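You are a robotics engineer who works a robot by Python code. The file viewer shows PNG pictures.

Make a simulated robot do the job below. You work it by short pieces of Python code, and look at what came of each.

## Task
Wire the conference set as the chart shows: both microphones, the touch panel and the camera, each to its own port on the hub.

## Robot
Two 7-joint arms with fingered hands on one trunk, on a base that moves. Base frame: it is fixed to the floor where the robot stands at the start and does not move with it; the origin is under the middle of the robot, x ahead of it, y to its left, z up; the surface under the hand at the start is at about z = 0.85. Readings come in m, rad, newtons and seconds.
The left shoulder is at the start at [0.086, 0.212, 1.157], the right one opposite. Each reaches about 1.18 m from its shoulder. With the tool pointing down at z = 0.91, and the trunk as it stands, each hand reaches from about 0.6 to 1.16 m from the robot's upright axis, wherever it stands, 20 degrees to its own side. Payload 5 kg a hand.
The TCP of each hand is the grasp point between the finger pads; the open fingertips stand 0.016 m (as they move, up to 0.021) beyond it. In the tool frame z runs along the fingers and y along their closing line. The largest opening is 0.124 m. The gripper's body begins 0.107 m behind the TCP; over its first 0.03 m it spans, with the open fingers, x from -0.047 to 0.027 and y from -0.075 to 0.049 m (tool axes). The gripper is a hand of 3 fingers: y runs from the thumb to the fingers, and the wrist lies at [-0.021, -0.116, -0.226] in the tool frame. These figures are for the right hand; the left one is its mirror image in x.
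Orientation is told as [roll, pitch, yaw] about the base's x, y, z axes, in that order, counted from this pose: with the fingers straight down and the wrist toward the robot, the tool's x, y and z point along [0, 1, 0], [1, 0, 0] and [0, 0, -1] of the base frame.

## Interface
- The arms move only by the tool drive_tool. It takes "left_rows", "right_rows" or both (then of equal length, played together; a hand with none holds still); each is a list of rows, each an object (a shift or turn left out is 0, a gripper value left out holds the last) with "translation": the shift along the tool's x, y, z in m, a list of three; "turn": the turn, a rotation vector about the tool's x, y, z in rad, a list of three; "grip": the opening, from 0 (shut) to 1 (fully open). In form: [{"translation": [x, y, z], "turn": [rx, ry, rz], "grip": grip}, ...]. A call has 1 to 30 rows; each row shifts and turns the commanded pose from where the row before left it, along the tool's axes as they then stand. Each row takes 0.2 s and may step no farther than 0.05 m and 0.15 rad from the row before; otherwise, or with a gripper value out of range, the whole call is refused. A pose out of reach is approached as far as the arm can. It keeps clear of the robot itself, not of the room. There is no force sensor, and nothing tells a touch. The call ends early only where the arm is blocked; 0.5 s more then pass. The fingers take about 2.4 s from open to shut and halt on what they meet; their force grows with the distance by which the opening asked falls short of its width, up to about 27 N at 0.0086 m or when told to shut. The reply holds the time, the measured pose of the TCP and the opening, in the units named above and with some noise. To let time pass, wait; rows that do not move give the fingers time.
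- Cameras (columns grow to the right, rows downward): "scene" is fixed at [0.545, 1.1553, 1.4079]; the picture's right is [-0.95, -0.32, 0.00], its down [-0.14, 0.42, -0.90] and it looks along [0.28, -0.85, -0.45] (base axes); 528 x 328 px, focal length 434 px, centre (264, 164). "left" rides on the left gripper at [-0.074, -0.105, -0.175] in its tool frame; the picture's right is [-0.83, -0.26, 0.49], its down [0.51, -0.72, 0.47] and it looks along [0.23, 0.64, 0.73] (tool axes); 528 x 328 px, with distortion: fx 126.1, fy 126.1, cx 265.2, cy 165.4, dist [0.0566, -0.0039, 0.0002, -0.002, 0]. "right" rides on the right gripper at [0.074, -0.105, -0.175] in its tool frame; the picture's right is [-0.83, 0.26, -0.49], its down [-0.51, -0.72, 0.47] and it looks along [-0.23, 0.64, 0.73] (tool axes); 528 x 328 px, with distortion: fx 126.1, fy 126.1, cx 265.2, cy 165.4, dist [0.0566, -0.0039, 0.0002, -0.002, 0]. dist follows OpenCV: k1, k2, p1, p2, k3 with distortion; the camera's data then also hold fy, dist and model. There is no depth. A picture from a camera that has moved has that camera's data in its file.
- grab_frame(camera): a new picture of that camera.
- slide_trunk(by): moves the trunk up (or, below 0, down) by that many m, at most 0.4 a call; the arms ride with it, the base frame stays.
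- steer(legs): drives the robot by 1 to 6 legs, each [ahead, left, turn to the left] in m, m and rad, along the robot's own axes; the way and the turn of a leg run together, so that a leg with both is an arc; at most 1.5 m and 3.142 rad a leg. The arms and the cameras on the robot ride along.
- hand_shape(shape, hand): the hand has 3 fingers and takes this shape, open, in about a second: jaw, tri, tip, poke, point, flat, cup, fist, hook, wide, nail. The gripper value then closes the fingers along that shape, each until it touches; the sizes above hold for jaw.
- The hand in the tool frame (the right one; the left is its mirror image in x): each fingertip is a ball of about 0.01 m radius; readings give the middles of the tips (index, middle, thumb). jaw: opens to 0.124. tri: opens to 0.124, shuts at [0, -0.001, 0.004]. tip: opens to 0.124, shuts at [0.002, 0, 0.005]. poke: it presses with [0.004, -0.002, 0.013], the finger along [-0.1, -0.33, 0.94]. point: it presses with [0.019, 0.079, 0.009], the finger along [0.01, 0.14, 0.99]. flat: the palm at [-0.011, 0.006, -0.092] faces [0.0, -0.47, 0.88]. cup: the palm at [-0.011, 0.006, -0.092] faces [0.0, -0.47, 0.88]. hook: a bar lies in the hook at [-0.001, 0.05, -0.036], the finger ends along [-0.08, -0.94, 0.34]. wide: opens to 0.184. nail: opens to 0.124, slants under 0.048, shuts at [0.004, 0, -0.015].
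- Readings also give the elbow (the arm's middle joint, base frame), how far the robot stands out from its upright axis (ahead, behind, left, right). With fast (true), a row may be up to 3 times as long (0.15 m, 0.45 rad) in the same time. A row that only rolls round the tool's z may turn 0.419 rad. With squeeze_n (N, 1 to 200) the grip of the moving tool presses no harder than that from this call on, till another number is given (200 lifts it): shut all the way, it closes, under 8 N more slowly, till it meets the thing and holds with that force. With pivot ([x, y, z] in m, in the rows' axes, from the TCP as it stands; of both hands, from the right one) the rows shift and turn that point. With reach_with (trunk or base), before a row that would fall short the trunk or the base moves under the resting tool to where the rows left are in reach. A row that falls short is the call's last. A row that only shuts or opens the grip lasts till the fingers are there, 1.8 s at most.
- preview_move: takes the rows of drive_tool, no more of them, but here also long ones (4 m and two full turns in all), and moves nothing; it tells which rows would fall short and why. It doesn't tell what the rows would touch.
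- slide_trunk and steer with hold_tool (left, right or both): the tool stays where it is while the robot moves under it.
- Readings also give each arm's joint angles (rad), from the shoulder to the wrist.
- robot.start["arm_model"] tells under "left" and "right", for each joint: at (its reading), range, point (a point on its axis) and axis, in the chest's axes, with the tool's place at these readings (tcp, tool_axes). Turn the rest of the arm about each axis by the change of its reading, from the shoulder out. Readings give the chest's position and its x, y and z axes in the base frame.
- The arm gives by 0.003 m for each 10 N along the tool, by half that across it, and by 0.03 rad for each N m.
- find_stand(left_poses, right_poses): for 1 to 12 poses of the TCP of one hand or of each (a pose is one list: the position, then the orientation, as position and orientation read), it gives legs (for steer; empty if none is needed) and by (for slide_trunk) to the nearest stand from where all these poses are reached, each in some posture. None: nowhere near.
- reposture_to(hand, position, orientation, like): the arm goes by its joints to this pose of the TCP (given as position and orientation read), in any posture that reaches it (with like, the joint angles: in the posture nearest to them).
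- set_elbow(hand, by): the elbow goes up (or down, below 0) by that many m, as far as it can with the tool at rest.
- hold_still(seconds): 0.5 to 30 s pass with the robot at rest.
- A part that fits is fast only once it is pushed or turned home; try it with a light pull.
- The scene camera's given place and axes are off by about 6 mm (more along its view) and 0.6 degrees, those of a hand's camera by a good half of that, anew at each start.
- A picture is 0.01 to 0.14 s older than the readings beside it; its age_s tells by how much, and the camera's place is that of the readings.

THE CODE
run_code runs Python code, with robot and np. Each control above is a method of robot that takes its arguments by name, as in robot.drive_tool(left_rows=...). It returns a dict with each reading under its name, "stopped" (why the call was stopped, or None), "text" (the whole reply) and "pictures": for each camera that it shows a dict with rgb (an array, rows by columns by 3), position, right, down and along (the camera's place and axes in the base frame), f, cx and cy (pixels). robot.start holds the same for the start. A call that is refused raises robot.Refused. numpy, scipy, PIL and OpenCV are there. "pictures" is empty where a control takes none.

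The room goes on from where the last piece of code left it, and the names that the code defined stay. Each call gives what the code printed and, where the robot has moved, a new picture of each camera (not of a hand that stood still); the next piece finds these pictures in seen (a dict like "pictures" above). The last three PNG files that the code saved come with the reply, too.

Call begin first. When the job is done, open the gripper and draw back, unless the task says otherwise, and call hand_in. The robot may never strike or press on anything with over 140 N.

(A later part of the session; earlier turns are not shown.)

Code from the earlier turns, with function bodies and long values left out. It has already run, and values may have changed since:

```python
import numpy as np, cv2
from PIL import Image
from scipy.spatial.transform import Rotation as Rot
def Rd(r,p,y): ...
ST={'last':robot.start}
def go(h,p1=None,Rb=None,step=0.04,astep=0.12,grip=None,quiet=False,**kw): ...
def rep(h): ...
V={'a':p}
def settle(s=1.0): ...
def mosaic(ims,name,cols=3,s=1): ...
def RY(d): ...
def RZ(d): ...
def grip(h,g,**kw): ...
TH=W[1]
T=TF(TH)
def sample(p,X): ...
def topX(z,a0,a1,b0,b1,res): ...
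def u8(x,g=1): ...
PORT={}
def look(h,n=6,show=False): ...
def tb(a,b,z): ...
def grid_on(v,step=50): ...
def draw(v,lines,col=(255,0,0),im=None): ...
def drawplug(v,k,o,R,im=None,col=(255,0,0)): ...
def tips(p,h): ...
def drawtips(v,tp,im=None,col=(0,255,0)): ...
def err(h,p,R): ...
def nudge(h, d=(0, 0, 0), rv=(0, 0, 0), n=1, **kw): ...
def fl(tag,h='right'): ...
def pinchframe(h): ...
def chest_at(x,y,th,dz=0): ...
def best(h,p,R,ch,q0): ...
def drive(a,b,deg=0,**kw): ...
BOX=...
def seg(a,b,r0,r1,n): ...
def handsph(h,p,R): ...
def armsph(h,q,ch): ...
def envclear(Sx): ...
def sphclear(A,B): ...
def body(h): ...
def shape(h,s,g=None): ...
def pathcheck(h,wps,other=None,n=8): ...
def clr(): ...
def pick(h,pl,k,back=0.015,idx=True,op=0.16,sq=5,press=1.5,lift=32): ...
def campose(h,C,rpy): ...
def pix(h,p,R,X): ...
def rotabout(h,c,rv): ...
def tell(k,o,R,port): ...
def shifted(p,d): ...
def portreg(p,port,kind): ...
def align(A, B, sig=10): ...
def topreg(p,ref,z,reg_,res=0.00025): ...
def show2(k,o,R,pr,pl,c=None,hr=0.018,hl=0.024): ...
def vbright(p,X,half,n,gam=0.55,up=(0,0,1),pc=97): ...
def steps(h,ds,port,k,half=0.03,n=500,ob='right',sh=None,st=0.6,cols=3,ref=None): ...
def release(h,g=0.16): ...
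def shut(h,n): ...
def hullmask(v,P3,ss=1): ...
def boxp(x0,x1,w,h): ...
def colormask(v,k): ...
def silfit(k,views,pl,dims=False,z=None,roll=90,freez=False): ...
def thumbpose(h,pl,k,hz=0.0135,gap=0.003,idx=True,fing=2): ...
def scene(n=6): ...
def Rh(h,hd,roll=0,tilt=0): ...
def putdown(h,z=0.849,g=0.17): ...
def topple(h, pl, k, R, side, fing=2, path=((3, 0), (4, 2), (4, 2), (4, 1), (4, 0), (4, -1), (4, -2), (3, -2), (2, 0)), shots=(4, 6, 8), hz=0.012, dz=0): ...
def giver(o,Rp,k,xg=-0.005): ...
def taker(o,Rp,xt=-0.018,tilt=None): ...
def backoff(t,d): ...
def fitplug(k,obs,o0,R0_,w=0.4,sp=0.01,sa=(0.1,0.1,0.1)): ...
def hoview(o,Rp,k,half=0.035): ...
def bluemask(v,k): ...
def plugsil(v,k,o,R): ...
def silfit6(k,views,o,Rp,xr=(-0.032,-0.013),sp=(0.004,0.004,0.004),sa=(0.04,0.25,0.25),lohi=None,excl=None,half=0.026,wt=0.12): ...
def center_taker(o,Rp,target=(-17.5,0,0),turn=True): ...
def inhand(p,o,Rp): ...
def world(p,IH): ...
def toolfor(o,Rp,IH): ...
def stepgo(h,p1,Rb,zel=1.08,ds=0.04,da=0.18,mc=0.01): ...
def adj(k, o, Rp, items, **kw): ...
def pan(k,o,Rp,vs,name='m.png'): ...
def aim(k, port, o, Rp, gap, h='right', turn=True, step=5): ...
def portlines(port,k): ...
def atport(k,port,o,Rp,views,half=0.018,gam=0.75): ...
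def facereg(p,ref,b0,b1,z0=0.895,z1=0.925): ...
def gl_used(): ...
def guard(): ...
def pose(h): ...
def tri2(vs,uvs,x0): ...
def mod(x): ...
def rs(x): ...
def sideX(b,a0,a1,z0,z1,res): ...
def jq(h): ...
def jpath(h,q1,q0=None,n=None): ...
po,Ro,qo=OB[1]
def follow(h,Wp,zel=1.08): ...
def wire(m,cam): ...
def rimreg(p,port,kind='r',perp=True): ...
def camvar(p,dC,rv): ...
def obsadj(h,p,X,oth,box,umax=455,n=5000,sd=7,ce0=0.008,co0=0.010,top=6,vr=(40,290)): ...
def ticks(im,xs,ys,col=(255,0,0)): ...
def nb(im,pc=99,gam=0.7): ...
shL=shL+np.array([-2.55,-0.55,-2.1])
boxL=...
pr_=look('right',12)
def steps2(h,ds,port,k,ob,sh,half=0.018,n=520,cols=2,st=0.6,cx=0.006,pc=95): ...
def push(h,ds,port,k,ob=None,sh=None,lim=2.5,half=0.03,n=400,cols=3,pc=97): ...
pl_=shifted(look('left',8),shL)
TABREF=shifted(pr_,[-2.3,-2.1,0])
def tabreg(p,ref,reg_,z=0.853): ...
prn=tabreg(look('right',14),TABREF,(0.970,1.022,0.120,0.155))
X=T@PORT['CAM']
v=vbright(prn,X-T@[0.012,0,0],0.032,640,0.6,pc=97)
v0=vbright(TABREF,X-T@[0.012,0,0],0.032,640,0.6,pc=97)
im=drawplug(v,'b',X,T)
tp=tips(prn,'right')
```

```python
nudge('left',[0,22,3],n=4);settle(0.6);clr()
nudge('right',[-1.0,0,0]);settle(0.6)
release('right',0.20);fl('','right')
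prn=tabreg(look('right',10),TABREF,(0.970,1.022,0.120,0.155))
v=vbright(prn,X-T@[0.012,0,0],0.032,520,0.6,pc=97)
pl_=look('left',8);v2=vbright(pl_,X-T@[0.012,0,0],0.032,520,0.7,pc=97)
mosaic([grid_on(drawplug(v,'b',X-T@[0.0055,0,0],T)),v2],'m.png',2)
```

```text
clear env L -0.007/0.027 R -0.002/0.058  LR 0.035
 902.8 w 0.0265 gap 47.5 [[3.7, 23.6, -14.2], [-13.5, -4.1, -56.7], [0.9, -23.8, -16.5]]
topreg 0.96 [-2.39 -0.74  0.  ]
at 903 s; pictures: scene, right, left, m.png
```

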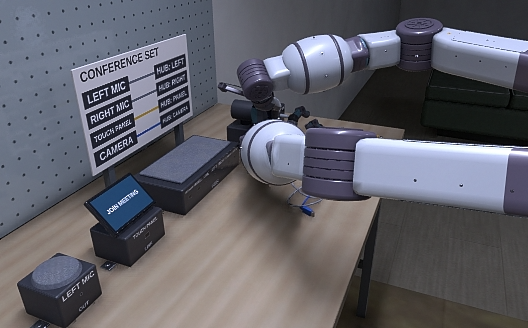

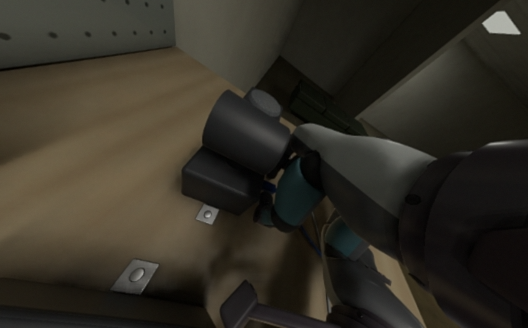

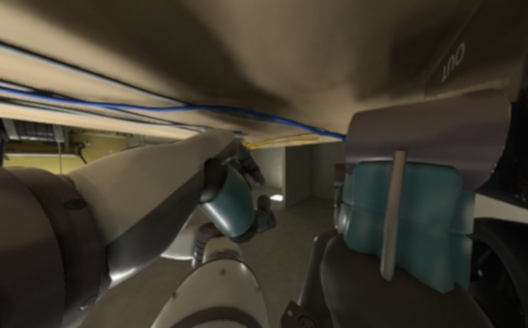

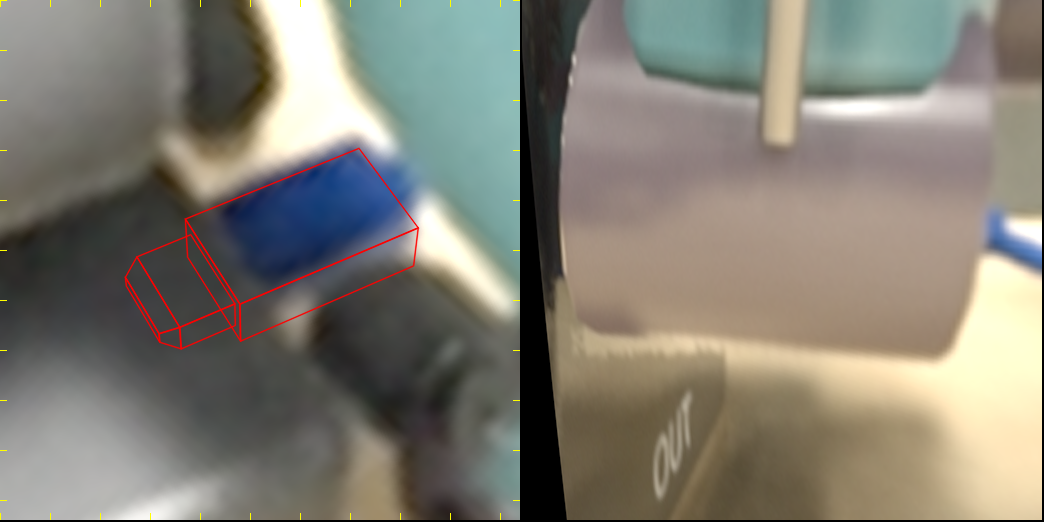

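```python
def worst(h,top=3):
    S=body(h);c=S[:,:3]@T;out=[]
    for j,(lo,hi) in enumerate(BOX):
        d=np.linalg.norm(np.maximum(0,np.maximum(np.array(lo)-c,c-np.array(hi))),axis=1)-S[:,3];i=d.argmin();out.append((round(d[i],4),'box',j,'sph',int(i),c[i].round(3).tolist(),S[i,3]))
    for o in sorted(out)[:top]: print(h,o)
worst('left');worst('right');rep('left')
pr_=look('right',8);Image.fromarray(nb(pr_['rgb'].astype(float),97)).resize((1056,656)).save('l.png')
```

```text
left (np.float64(-0.0072), 'box', 1, 'sph', 16, [0.943, 0.193, 0.907], np.float64(0.024))
left (np.float64(0.0183), 'box', 0, 'sph', 4, [0.8, 0.116, 0.911], np.float64(0.042))
left (np.float64(0.0509), 'box', 2, 'sph', 16, [0.943, 0.193, 0.907], np.float64(0.024))
right (np.float64(-0.0032), 'box', 9, 'sph', 4, [0.921, 0.076, 0.985], np.float64(0.042))
right (np.float64(-0.0027), 'box', 2, 'sph', 7, [0.925, 0.045, 0.917], np.float64(0.028))
right (np.float64(0.0108), 'box', 0, 'sph', 12, [0.931, 0.071, 0.884], np.float64(0.022))
left [ 0.7948 -0.0429  0.961 ] [ 134.2   44.5 -155.8] w 0.0193 elb [0.6337 0.5215 1.0941] q [2.032, -0.023, -1.963, 0.901, -2.824, -1.138, 1.71]
at 903 s; pictures: l.png
```

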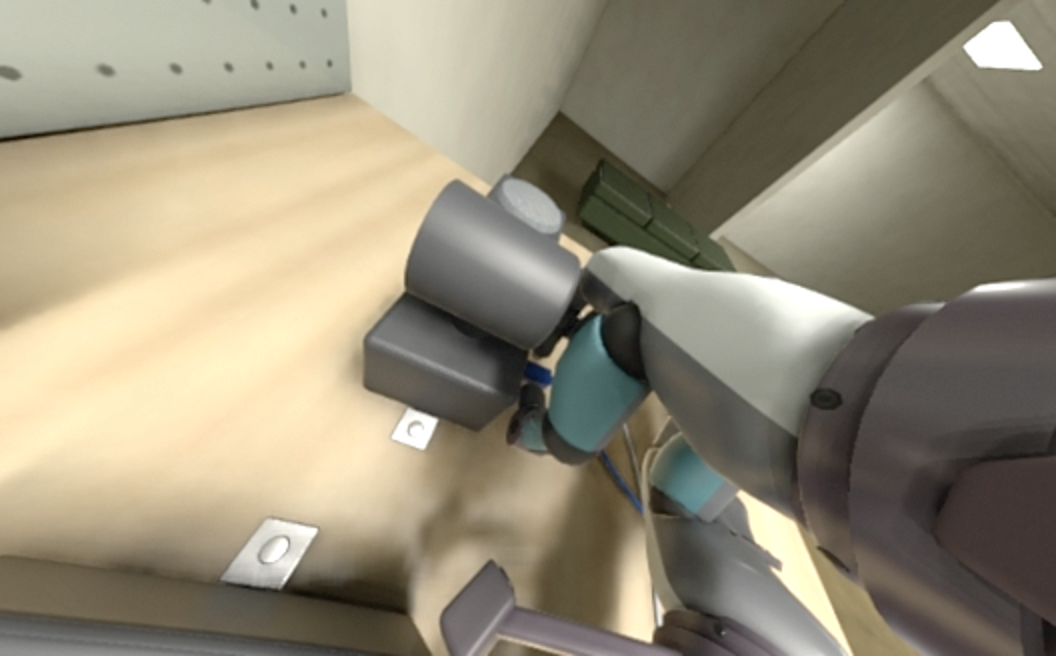

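```python
def snudge(h,d,rv=(0,0,0),mc=0.005,n=None):
    p0_,Ra=pose(h);p1_=p0_+T@np.array(d,float)/1000;Rb=Rot.from_rotvec(T@np.radians(rv)).as_matrix()@Ra;o_=body('left' if h=='right' else 'right')
    f=lambda p,R:min(envclear(handsph(h,p,R)),sphclear(handsph(h,p,R),o_))
    c0_,c1_=f(p0_,Ra),f(p1_,Rb)
    if c1_<mc and c1_<c0_: print('NOT MOVED %.3f -> %.3f'%(c0_,c1_));return False
    nudge(h,d,rv,n=n or max(1,int(np.ceil(np.linalg.norm(d)/7)),int(np.ceil(np.linalg.norm(rv)/4))));return True
snudge('left',[-14,0,0]);settle(0.5)
snudge('right',[-6,0,10]);snudge('right',[-10,0,45]);settle(1.0);clr()
pl_=look('left',12);print(pl_['position']@T)
v2=vbright(pl_,X-T@[0.018,0,0],0.03,800,0.7,pc=97)
mosaic([grid_on(draw(v2,portlines('CAM','b'),(0,255,0),drawplug(v2,'b',X-T@[0.0055,0,0],T))),v2],'m.png',1)
for tl in (55,65,75):
    c0_,F_=pinchframe('right');Rn=Rh('right',0,0,tl)@F_.T;pn=T@(PORT['CAM']-[0.034,0,0])-Rn@c0_
    for bb in (0.404,0.5,0.6,0.68):
        ch_=chest_at(*tb(0.027,bb,0)[:2],TH);e_,mg,q_,el=best('right',pn,Rn,ch_,[1.7,0.85,-1.3,1.8,0.22,-1.7,2.8]);print(tl,bb,'%.4f %.2f'%(e_,mg),q_.round(2),np.round(el@T,3),'env %.3f arm %.3f'%(envclear(handsph('right',pn,Rn)),envclear(armsph('right',q_,ch_))))
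```

```text
clear env L 0.001/0.033 R 0.015/0.103  LR 0.057
[0.9155 0.179  0.907 ]
55 0.404 0.0000 0.24 [ 1.58  0.8  -1.15  1.81  0.12 -1.74  2.77] [ 0.428 -0.128  0.981] env 0.019 arm 0.057
55 0.5 0.0000 0.30 [ 1.5   0.93 -1.04  1.79  0.14 -1.6   2.7 ] [ 0.379 -0.075  0.985] env 0.019 arm 0.059
55 0.6 0.0000 0.39 [ 1.39  1.02 -0.89  1.72  0.16 -1.43  2.61] [ 0.333 -0.006  0.989] env 0.019 arm 0.063
55 0.68 0.0000 0.46 [ 1.31  1.08 -0.77  1.64  0.19 -1.29  2.54] [0.305 0.059 0.992] env 0.019 arm 0.064
65 0.404 0.0001 0.10 [ 1.52  0.81 -1.16  1.83 -0.04 -1.68  2.9 ] [ 0.414 -0.131  0.964] env 0.018 arm 0.031
65 0.5 0.0000 0.15 [ 1.43  0.94 -1.03  1.81 -0.03 -1.53  2.85] [ 0.363 -0.079  0.97 ] env 0.018 arm 0.034
65 0.6 0.0000 0.21 [ 1.32  1.03 -0.88  1.75 -0.   -1.34  2.79] [ 0.317 -0.009  0.976] env 0.018 arm 0.036
65 0.68 0.0000 0.26 [ 1.23  1.08 -0.75  1.66  0.03 -1.19  2.74] [0.288 0.057 0.98 ] env 0.018 arm 0.038
75 0.404 0.0001 -0.02 [ 1.45  0.8  -1.14  1.82 -0.23 -1.63  3.02] [ 0.401 -0.129  0.941] env 0.014 arm -0.000
75 0.5 0.0001 0.00 [ 1.34  0.92 -1.    1.8  -0.21 -1.46  3.  ] [ 0.35  -0.075  0.948] env 0.014 arm 0.002
75 0.6 0.0001 0.04 [ 1.22  1.01 -0.82  1.74 -0.19 -1.28  2.96] [ 0.304 -0.004  0.953] env 0.014 arm 0.004
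75 0.68 0.0001 0.08 [ 1.13  1.06 -0.68  1.65 -0.17 -1.12  2.93] [0.276 0.063 0.956] env 0.014 arm 0.005
at 908 s; pictures: scene, right, left, m.png
```

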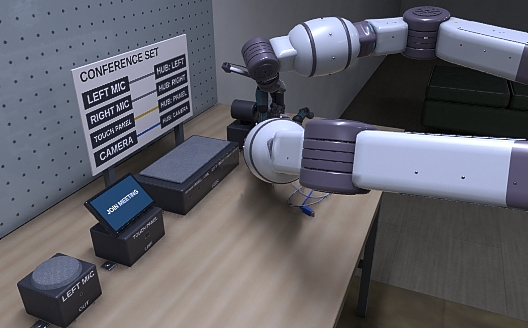

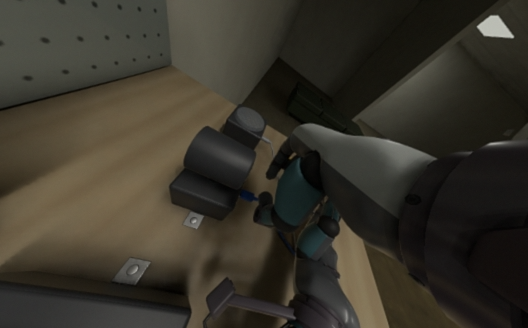

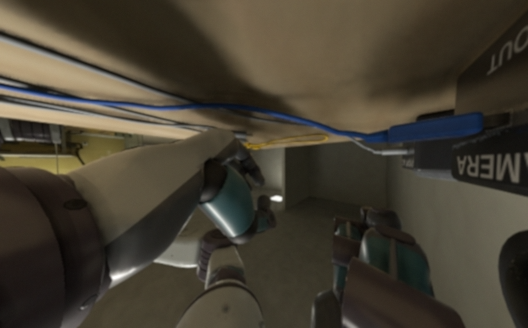

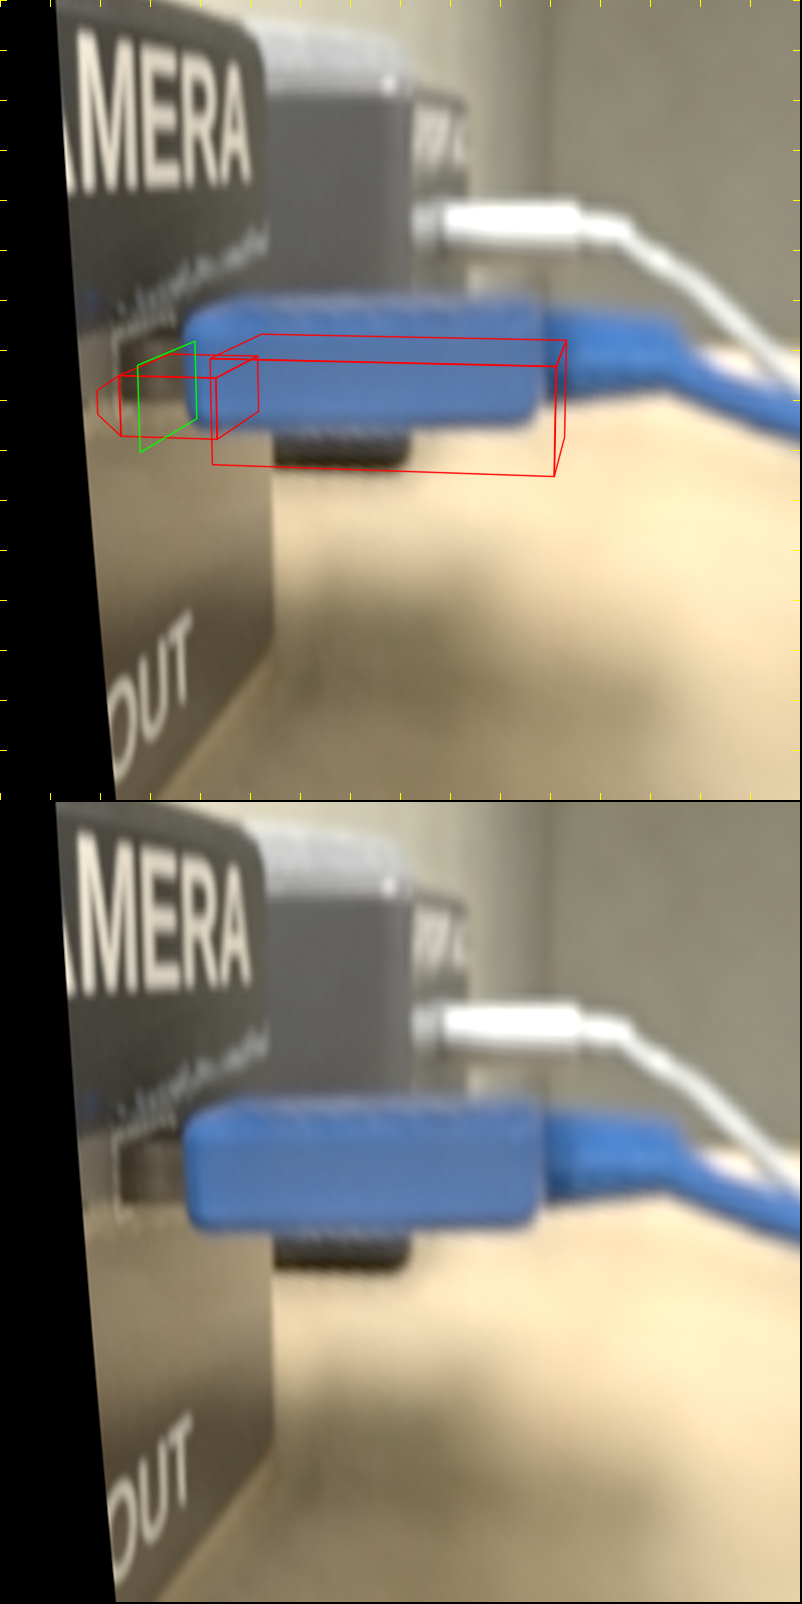

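```python
shape('right','tip',0.15)
c0_,F_=pinchframe('right');Rn=Rh('right',0,0,0)@F_.T
pn=T@(PORT['CAM']+[-0.0054-0.0245-0.0095,0,0.001])-Rn@c0_
print(pathcheck('right',[(pn+[0,0,0.04],Rn),(pn,Rn)]))
oth=body('left');print(sphclear(handsph('right',pn,Rn),oth))
```

```text
tip 911.7 w 0.0166 gap 39.4 [[2.6, 18.2, 5.8], [-13.5, -4.1, -56.7], [-0.5, -21.0, 3.8]]
path hand/arm/other/err [[0.016, 0.101, 0.051, 0.0], [0.014, 0.072, 0.038, 0.0]]
[[0.0159 0.1013 0.051  0.    ]
 [0.0136 0.072  0.0376 0.    ]]
0.0375670143724787
at 912 s; pictures: scene, right
```

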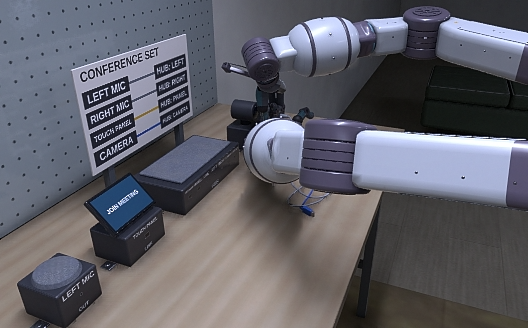

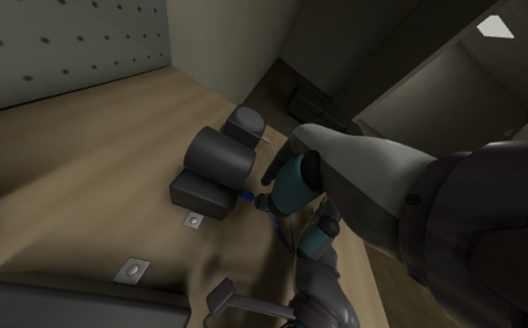

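```python
go('right',pn+[0,0,0.04],Rn,step=0.015,quiet=True);go('right',pn+[0,0,0.014],Rn,step=0.01,quiet=True);settle(1.0);print(err('right',pn,Rn))
shL=np.array([-1.9,-0.6,-2.3])
def both(k,o,Rp,half=0.035,cx=0.028,n=520,tab=True):
    pl_=shifted(look('left',10),shL);pr_=look('right',10)
    if tab: pr_=tabreg(pr_,TABREF,(0.970,1.022,0.120,0.155))
    tp=tips(pr_,'right');print('tips-plug',(((tp-o)@Rp)[[0,2]]*1000).round(1).tolist())
    vs=[vbright(p,o-Rp[:,0]*cx,half,n,0.7,pc=97) for p in (pl_,pr_)]
    mosaic([grid_on(drawtips(v,tp,drawplug(v,k,o,Rp))) for v in vs]+vs,'m.png',2);return pl_,pr_,vs
oP=X-T@[0.0054,0,0];RP=T@RY(2)
pl_,pr_,vs=both('b',oP,RP)
```

```text
(array([-1.2,  2. , 12.4]), array([-0.26,  0.38, -0.11]))
topreg 0.96 [-2.3  -0.65  0.  ]
tips-plug [[-35.8, -16.7, 11.7], [-36.1, 22.7, 11.7]]
at 915 s; pictures: scene, right, m.png
```

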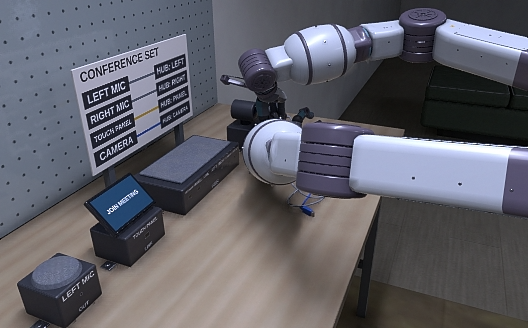

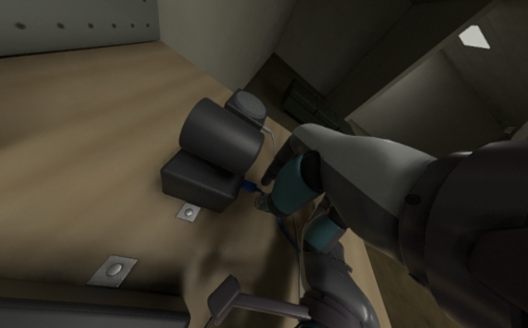

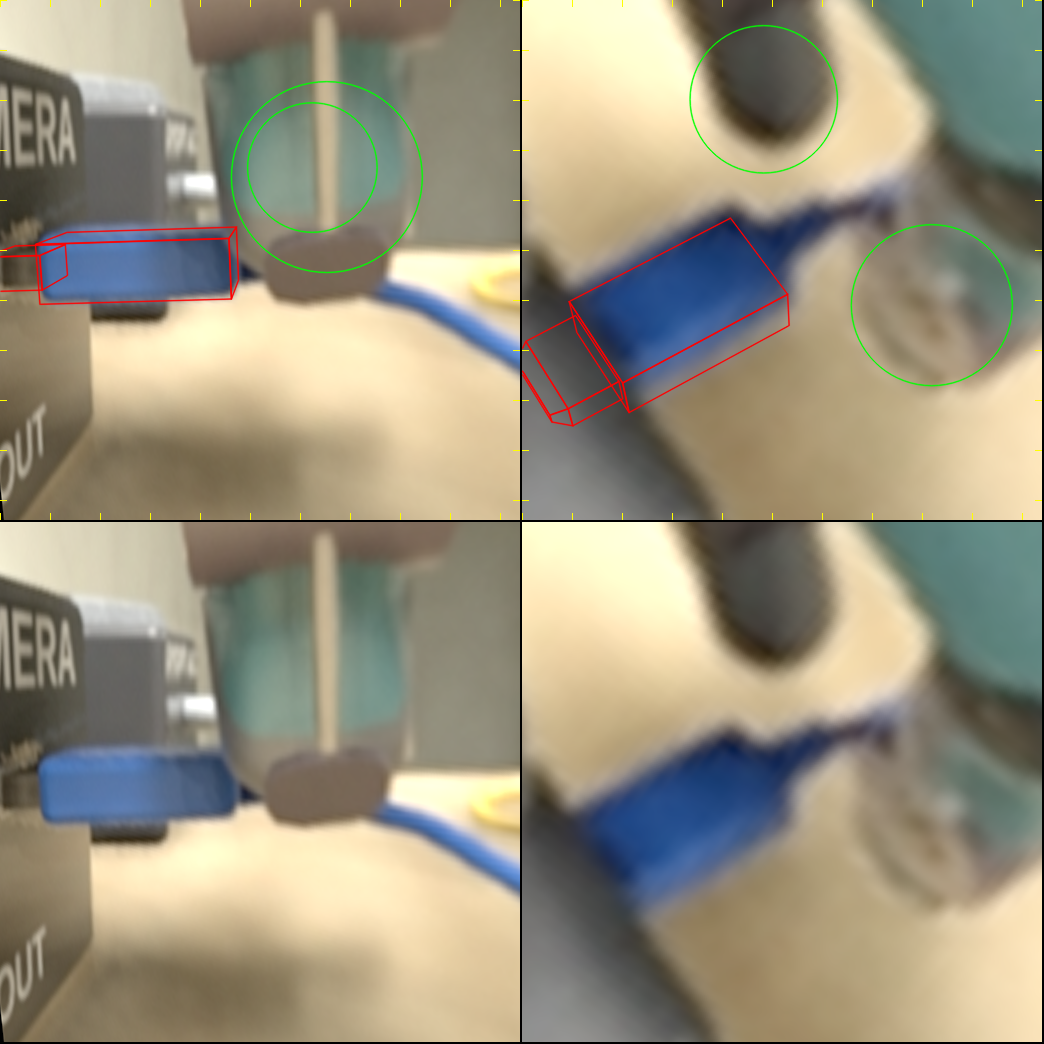

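```python
nudge('right',[1.5,-2.2,-11],n=4);settle(1.0);print(err('right',pn,Rn))
grip('right',0.0,squeeze_n=6);settle(1.0);fl('','right')
pl_,pr_,vs=both('b',oP,RP)
```

```text
(array([ 0.1, -0.7,  2.1]), array([-0.26,  0.38, -0.11]))
 918.8 w 0.0 gap 21.9 [[2.2, 10.0, 5.6], [-13.2, -4.0, -64.1], [0.3, -11.7, 3.7]]
topreg 0.97 [-0.89 -0.75  0.  ]
tips-plug [[-34.3, -11.3, 1.1], [-34.6, 10.5, 1.9]]
at 919 s; pictures: scene, right, m.png
```

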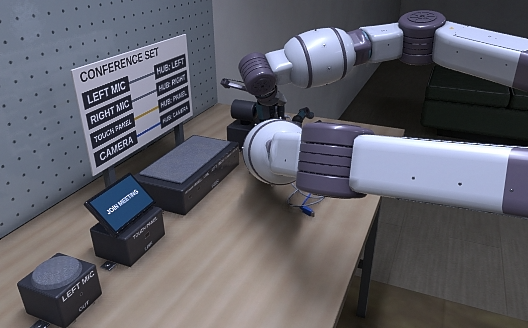

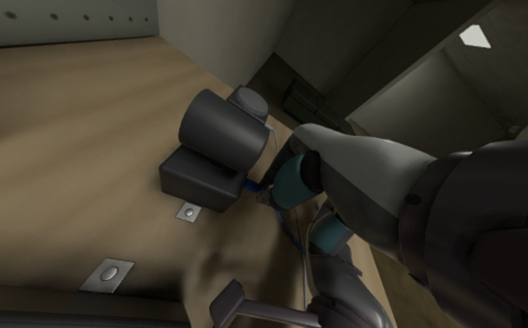

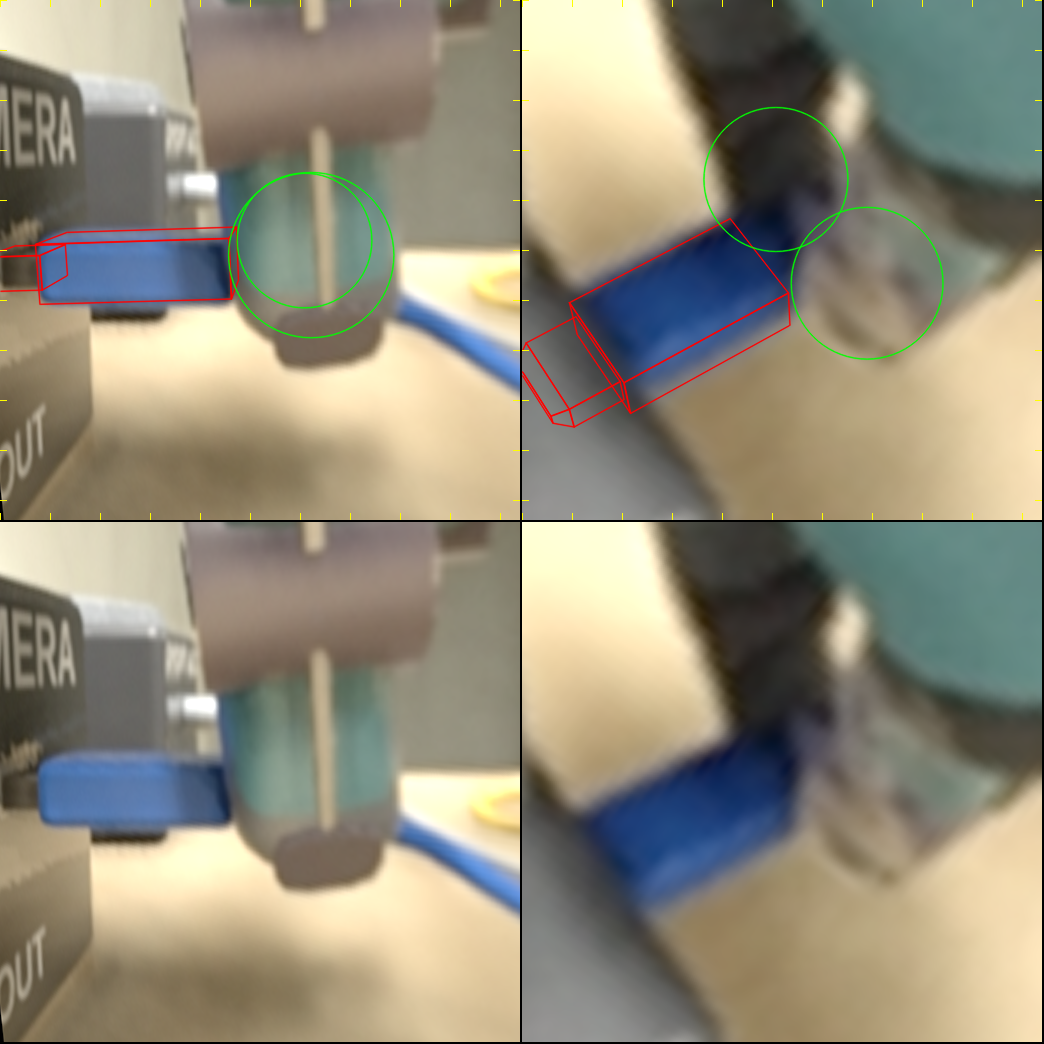

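```python
steps2('right',[[2.5,0,-0.7],[2,0,0],[2,0,0],[2,0,0]],'CAM','b','left',shL,half=0.025,cx=0.015,st=0.5)
```

```text
[ 2.5  0.  -0.7] lag [-2.7 -1.5  0.5] w 0.0 idx/thumb moved [[1.1, 0.9, -1.2], [-1.5, -0.2, -1.1]] i-t [  2.8 -20.7  -0.8]
[ 4.5  0.  -0.7] lag [-3.4 -1.6  1.4] w 0.0 idx/thumb moved [[1.1, 0.9, -1.1], [-0.8, 0.0, -0.5]] i-t [  2.3 -21.   -1.4]
[ 6.5  0.  -0.7] lag [-4.3 -1.6  1.7] w 0.0 idx/thumb moved [[1.1, 0.9, -1.1], [-0.8, 0.0, -0.5]] i-t [  2.2 -21.   -1.4]
[ 8.5  0.  -0.7] lag [-2.7 -1.7  0.6] w 0.0 idx/thumb moved [[1.1, 0.9, -1.1], [-2.4, -0.0, 0.0]] i-t [  3.9 -20.9  -1.9]
at 925 s; pictures: scene, right, m.png
```

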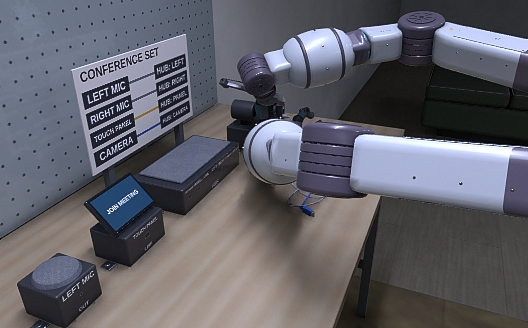

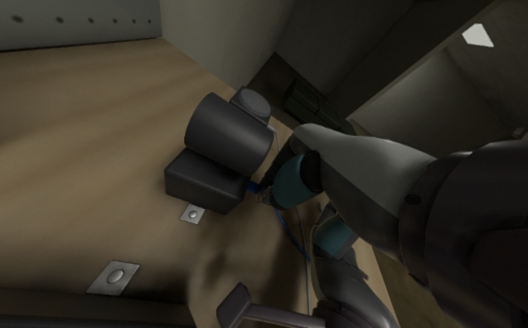

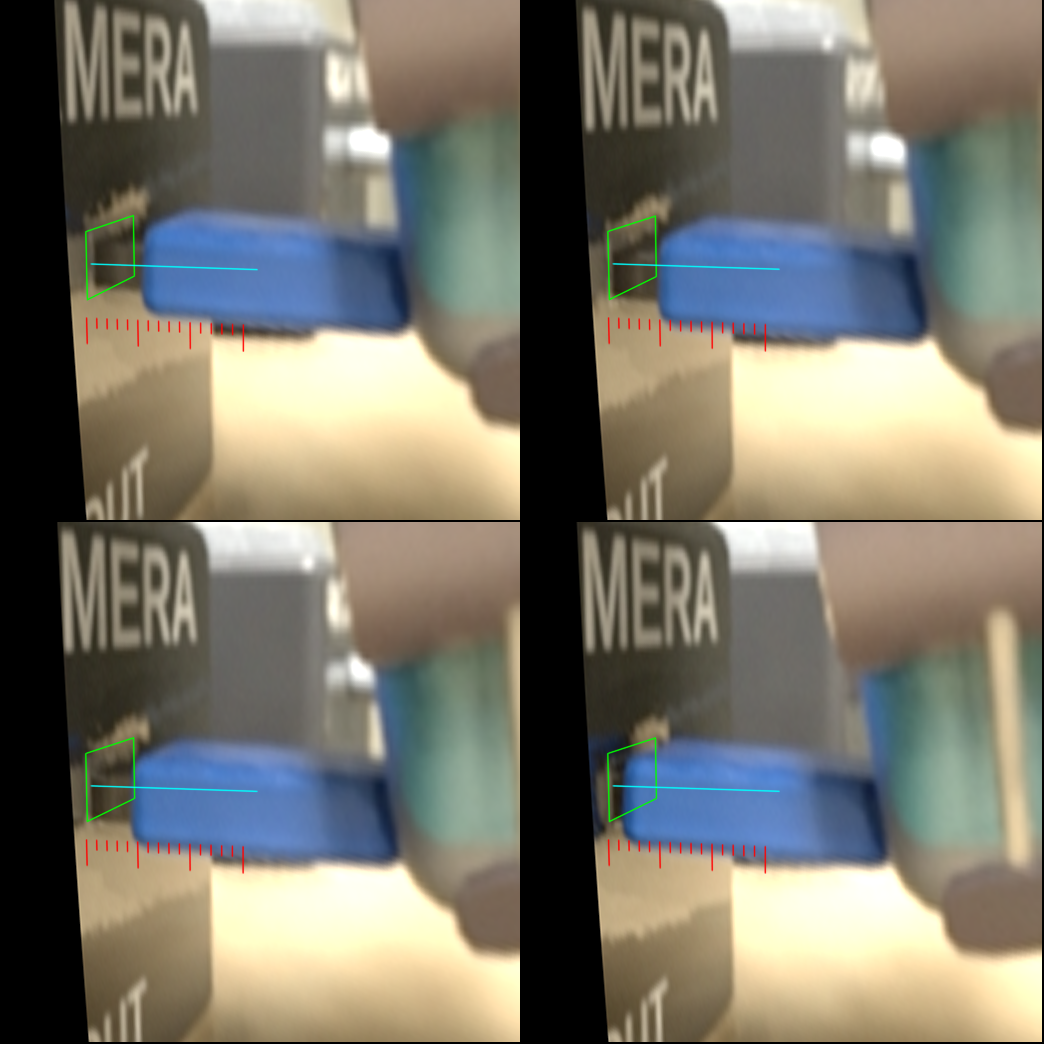

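```python
steps2('right',[[2,0,0.6],[1.5,0,0]],'CAM','b','left',shL,half=0.018,cx=0.010,st=0.5)
```

```text
[2.  0.  0.6] lag [-0.6 -0.9 -0.2] w 0.0 idx/thumb moved [[0.0, 0.0, 0.0], [0.0, 0.0, 0.0]] i-t [  3.9 -20.9  -2. ]
[3.5 0.  0.6] lag [-2.7 -0.1  0.1] w 0.0 idx/thumb moved [[0.6, -0.4, 0.7], [0.0, 0.0, 0.0]] i-t [  4.4 -21.4  -1.2]
at 928 s; pictures: scene, m.png
```

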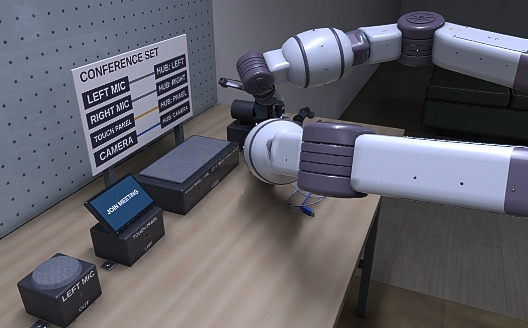

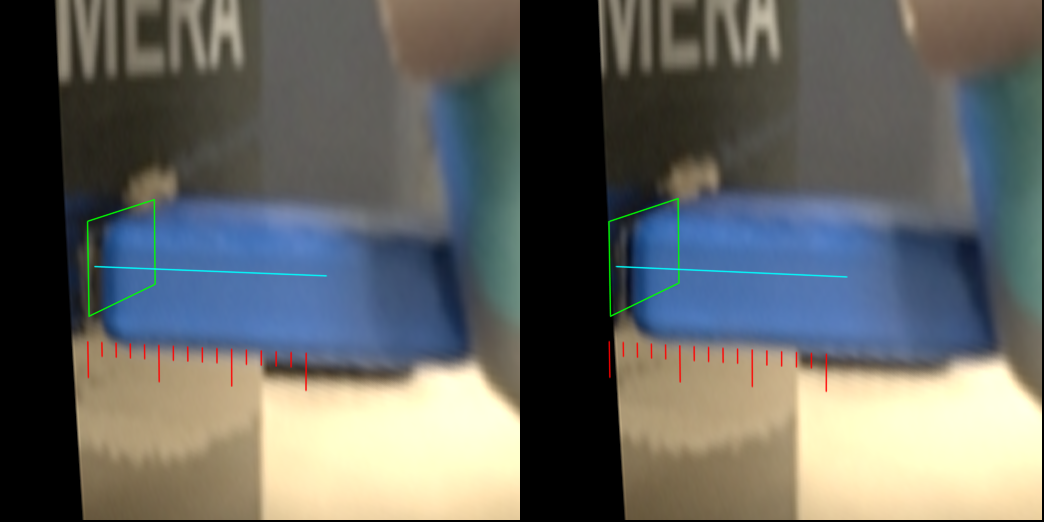

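```python
def fixlook(h,ref,n=10):
    p=look(h,n);q=dict(p)
    for k in ('position','right','down','along'): q[k]=ref[k]
    return q
FX=V['last'];ims=[]
def gapview(p,port,half=0.008,cx=0.003,n=400): 
    v=vbright(p,T@(PORT[port]+[-cx,0.006,0]),half,n,0.7,pc=99);return grid_on(v)
ims.append(gapview(fixlook('left',FX),'CAM'))
a0=np.mean([(settle(0.5),pose('right')[0])[1] for i in range(3)],0)
nudge('right',[1.8,0,0]);a1=np.mean([(settle(0.5),pose('right')[0])[1] for i in range(3)],0);print((a1-a0)@T*1000);fl('','right')
ims.append(gapview(fixlook('left',FX),'CAM'))
nudge('right',[-7,0,0],n=3);a1=np.mean([(settle(0.5),pose('right')[0])[1] for i in range(3)],0);print((a1-a0)@T*1000);fl('','right')
ims.append(gapview(fixlook('left',FX),'CAM'))
mosaic(ims,'m.png',3)
```

```text
[-0.0692 -0.3737  0.6333]
 931.6 w 0.0 gap 21.3 [[3.8, 9.4, 6.0], [-13.0, -2.9, -70.5], [-3.3, -10.6, 4.0]]
[-0.7087  1.2789  0.6333]
 933.9 w 0.0 gap 20.9 [[3.6, 9.7, 6.1], [-13.0, -2.9, -70.5], [-1.0, -10.6, 4.7]]
at 934 s; pictures: scene, m.png
```

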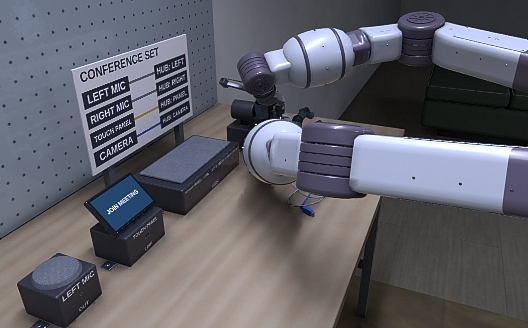

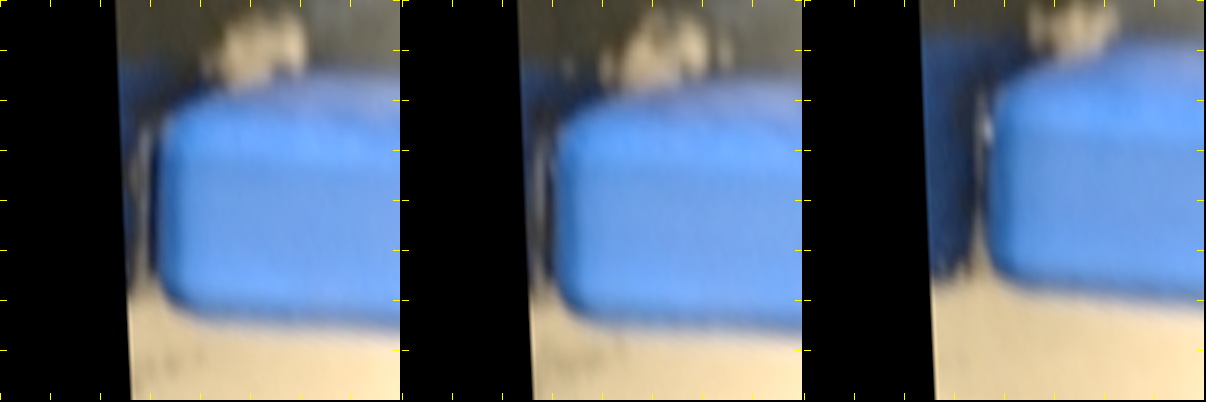

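```python
nudge('right',[-3,0,0]);settle(0.5);release('right',0.17);fl('','right')
snudge('right',[-4,0,15]);snudge('right',[-15,0,50]);settle(1.0);clr()
pl_=shifted(look('left',12),shL)
v2=vbright(pl_,X-T@[0.018,0,0],0.03,700,0.7,pc=97);HOME={'CAM':pl_}
mosaic([v2],'m.png',1)
```

```text
938.6 w 0.0236 gap 41.4 [[1.7, 20.8, 4.2], [-12.8, -4.0, -56.6], [-0.1, -20.5, 2.4]]
clear env L 0.002/0.032 R 0.043/0.129  LR 0.040
at 943 s; pictures: scene, right, m.png
```

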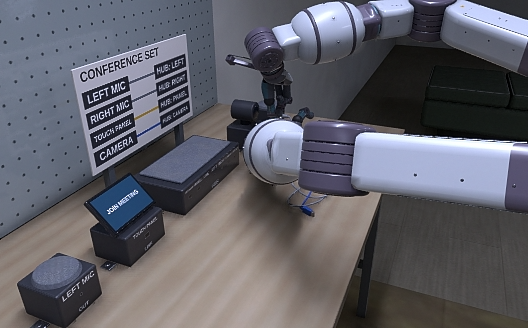

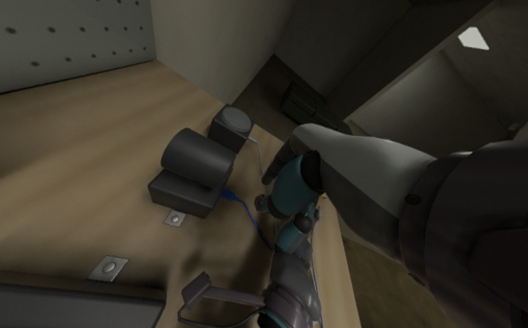

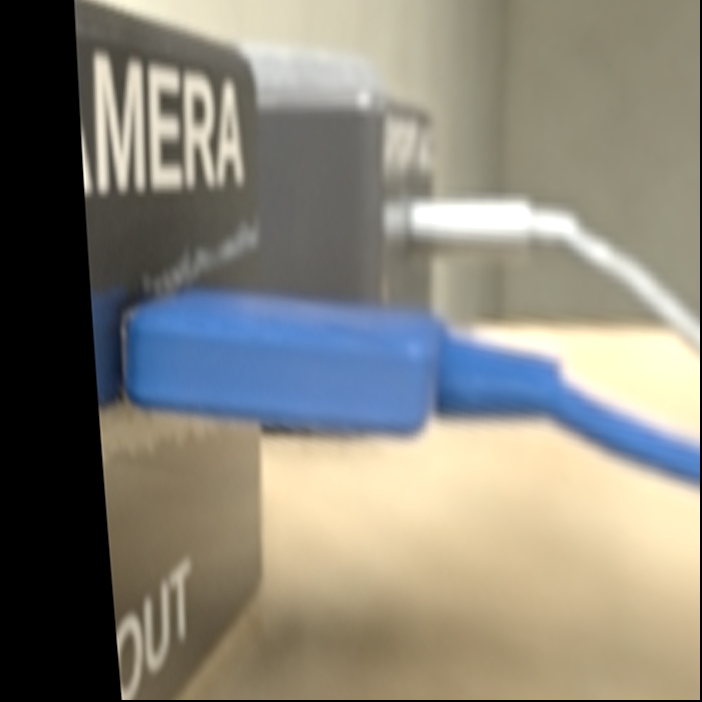

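```python
pA,RA=pose('right');stepgo('right',pA+T@[-0.03,-0.04,0.10],RA,zel=1.15)
snudge('left',[-30,0,8]);settle(0.5)
pL,RL=pose('left');ok=stepgo('left',pL+T@[-0.04,0.06,0.04],Ro,zel=1.1,mc=0.008) and stepgo('left',tb(0.70,0.42,1.08),Ro,zel=1.15);clr()
pl_=look('left',8);pr_=look('right',8);sc_=scene(6)
X_=topX(0.855,0.55,0.97,-0.2,0.6,0.0008)
mosaic([u8(sample(pl_,X_),1.3),u8(sample(sc_,X_),1.5)],'m.png',1)
```

```text
right [ 0.8628 -0.0402  1.0586] [  0.1  -2.8 -98.5] w 0.0236 elb [ 0.4676 -0.1199  1.3069] q [2.566, 0.674, -2.009, 1.415, 1.382, -1.92, 2.217]
left [0.7178 0.0238 1.0086] [ 142.    51.1 -139.5] w 0.0193 elb [0.6408 0.6481 1.1901] q [2.246, 0.243, -2.068, 1.552, -2.503, -0.682, 1.293]
left [0.7311 0.3632 1.0768] [ 142.3   51.4 -139.2] w 0.0193 elb [0.5219 0.9027 1.2737] q [2.557, 0.808, -2.344, 1.822, -2.714, -1.021, 1.414]
clear env L 0.132/0.160 R 0.097/0.221  LR 0.291
at 962 s; pictures: scene, right, left, m.png
```

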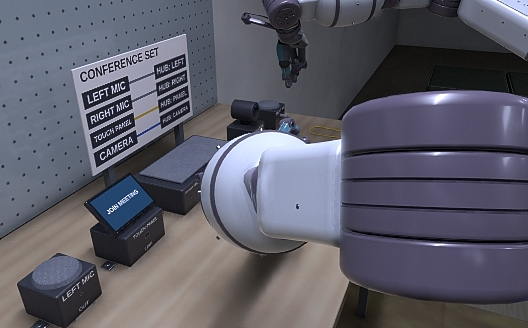

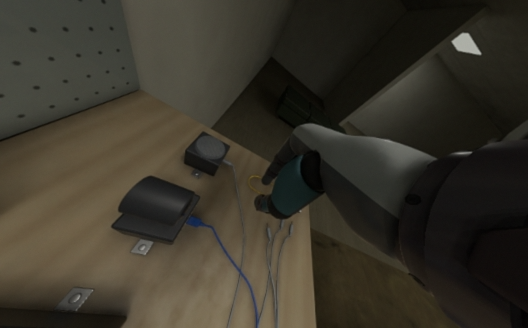

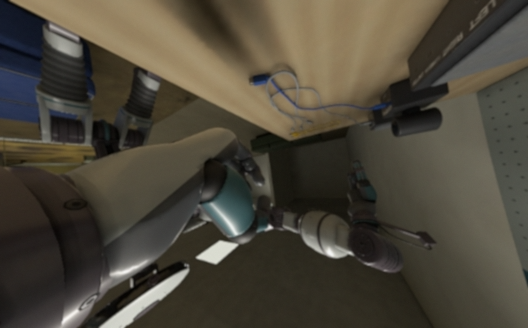

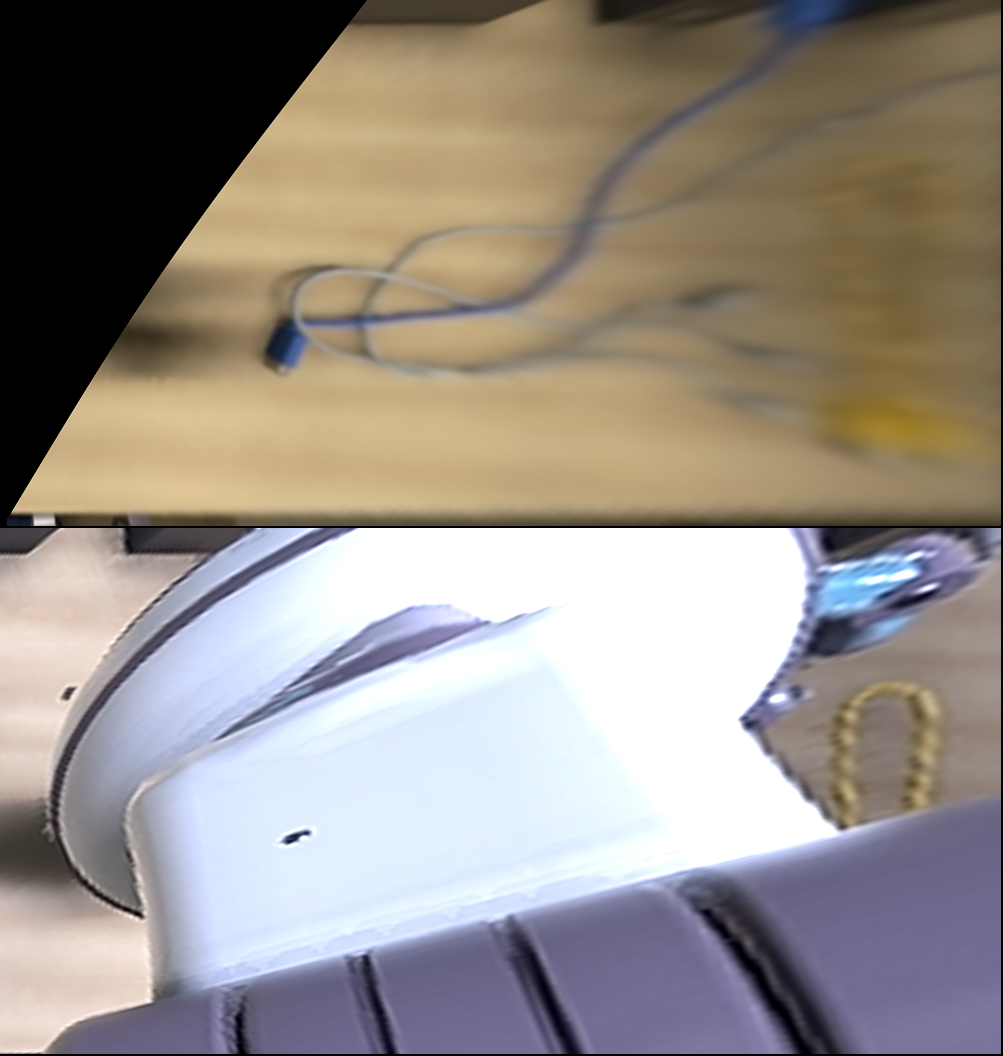

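```python
pA,RA=pose('right');stepgo('right',tb(0.78,0.02,1.06),T@RZ(60)@Rd(0,0,-90),zel=1.15)
drive(0.027,0.61)
clr()
ims=[]
for bb in (0.22,0.10):
    stepgo('right',tb(0.70,bb,0.95),T@RZ(85)@Rd(0,0,-90),zel=1.12)
    p=look('right',8);V['t%.2f'%bb]=p;print(p['position']@T)
    ims.append(nb(sample(p,topX(0.854,0.62,0.82,0.05,0.43,0.00035)),99,0.9))
mosaic(ims,'m.png',1)
```

```text
right [ 0.7773 -0.0465  1.0617] [ -0.2  -0.2 -34.8] w 0.0236 elb [ 0.3085 -0.2501  1.2535] q [2.63, 1.127, -1.881, 1.929, 1.183, -1.454, 1.321]
base [ 0.0267  0.6026 -0.3924] [0.1451, 0.5967, 1.1645]
clear env L 0.134/0.160 R 0.189/0.339  LR 0.283
right [0.7201 0.162  0.9492] [ 0.2  0.  -9.6] w 0.0235 elb [ 0.2338 -0.0872  1.1889] q [2.487, 1.354, -1.913, 2.128, 1.114, -1.119, 0.97]
[0.6035 0.3001 1.1225]
right [0.7029 0.0413 0.9508] [  0.2   0.1 -10.1] w 0.0235 elb [ 0.1656 -0.0962  1.1671] q [2.443, 1.511, -1.841, 1.993, 1.222, -1.056, 0.663]
[0.5985 0.1783 1.1238]
at 982 s; pictures: scene, right, left, m.png
```

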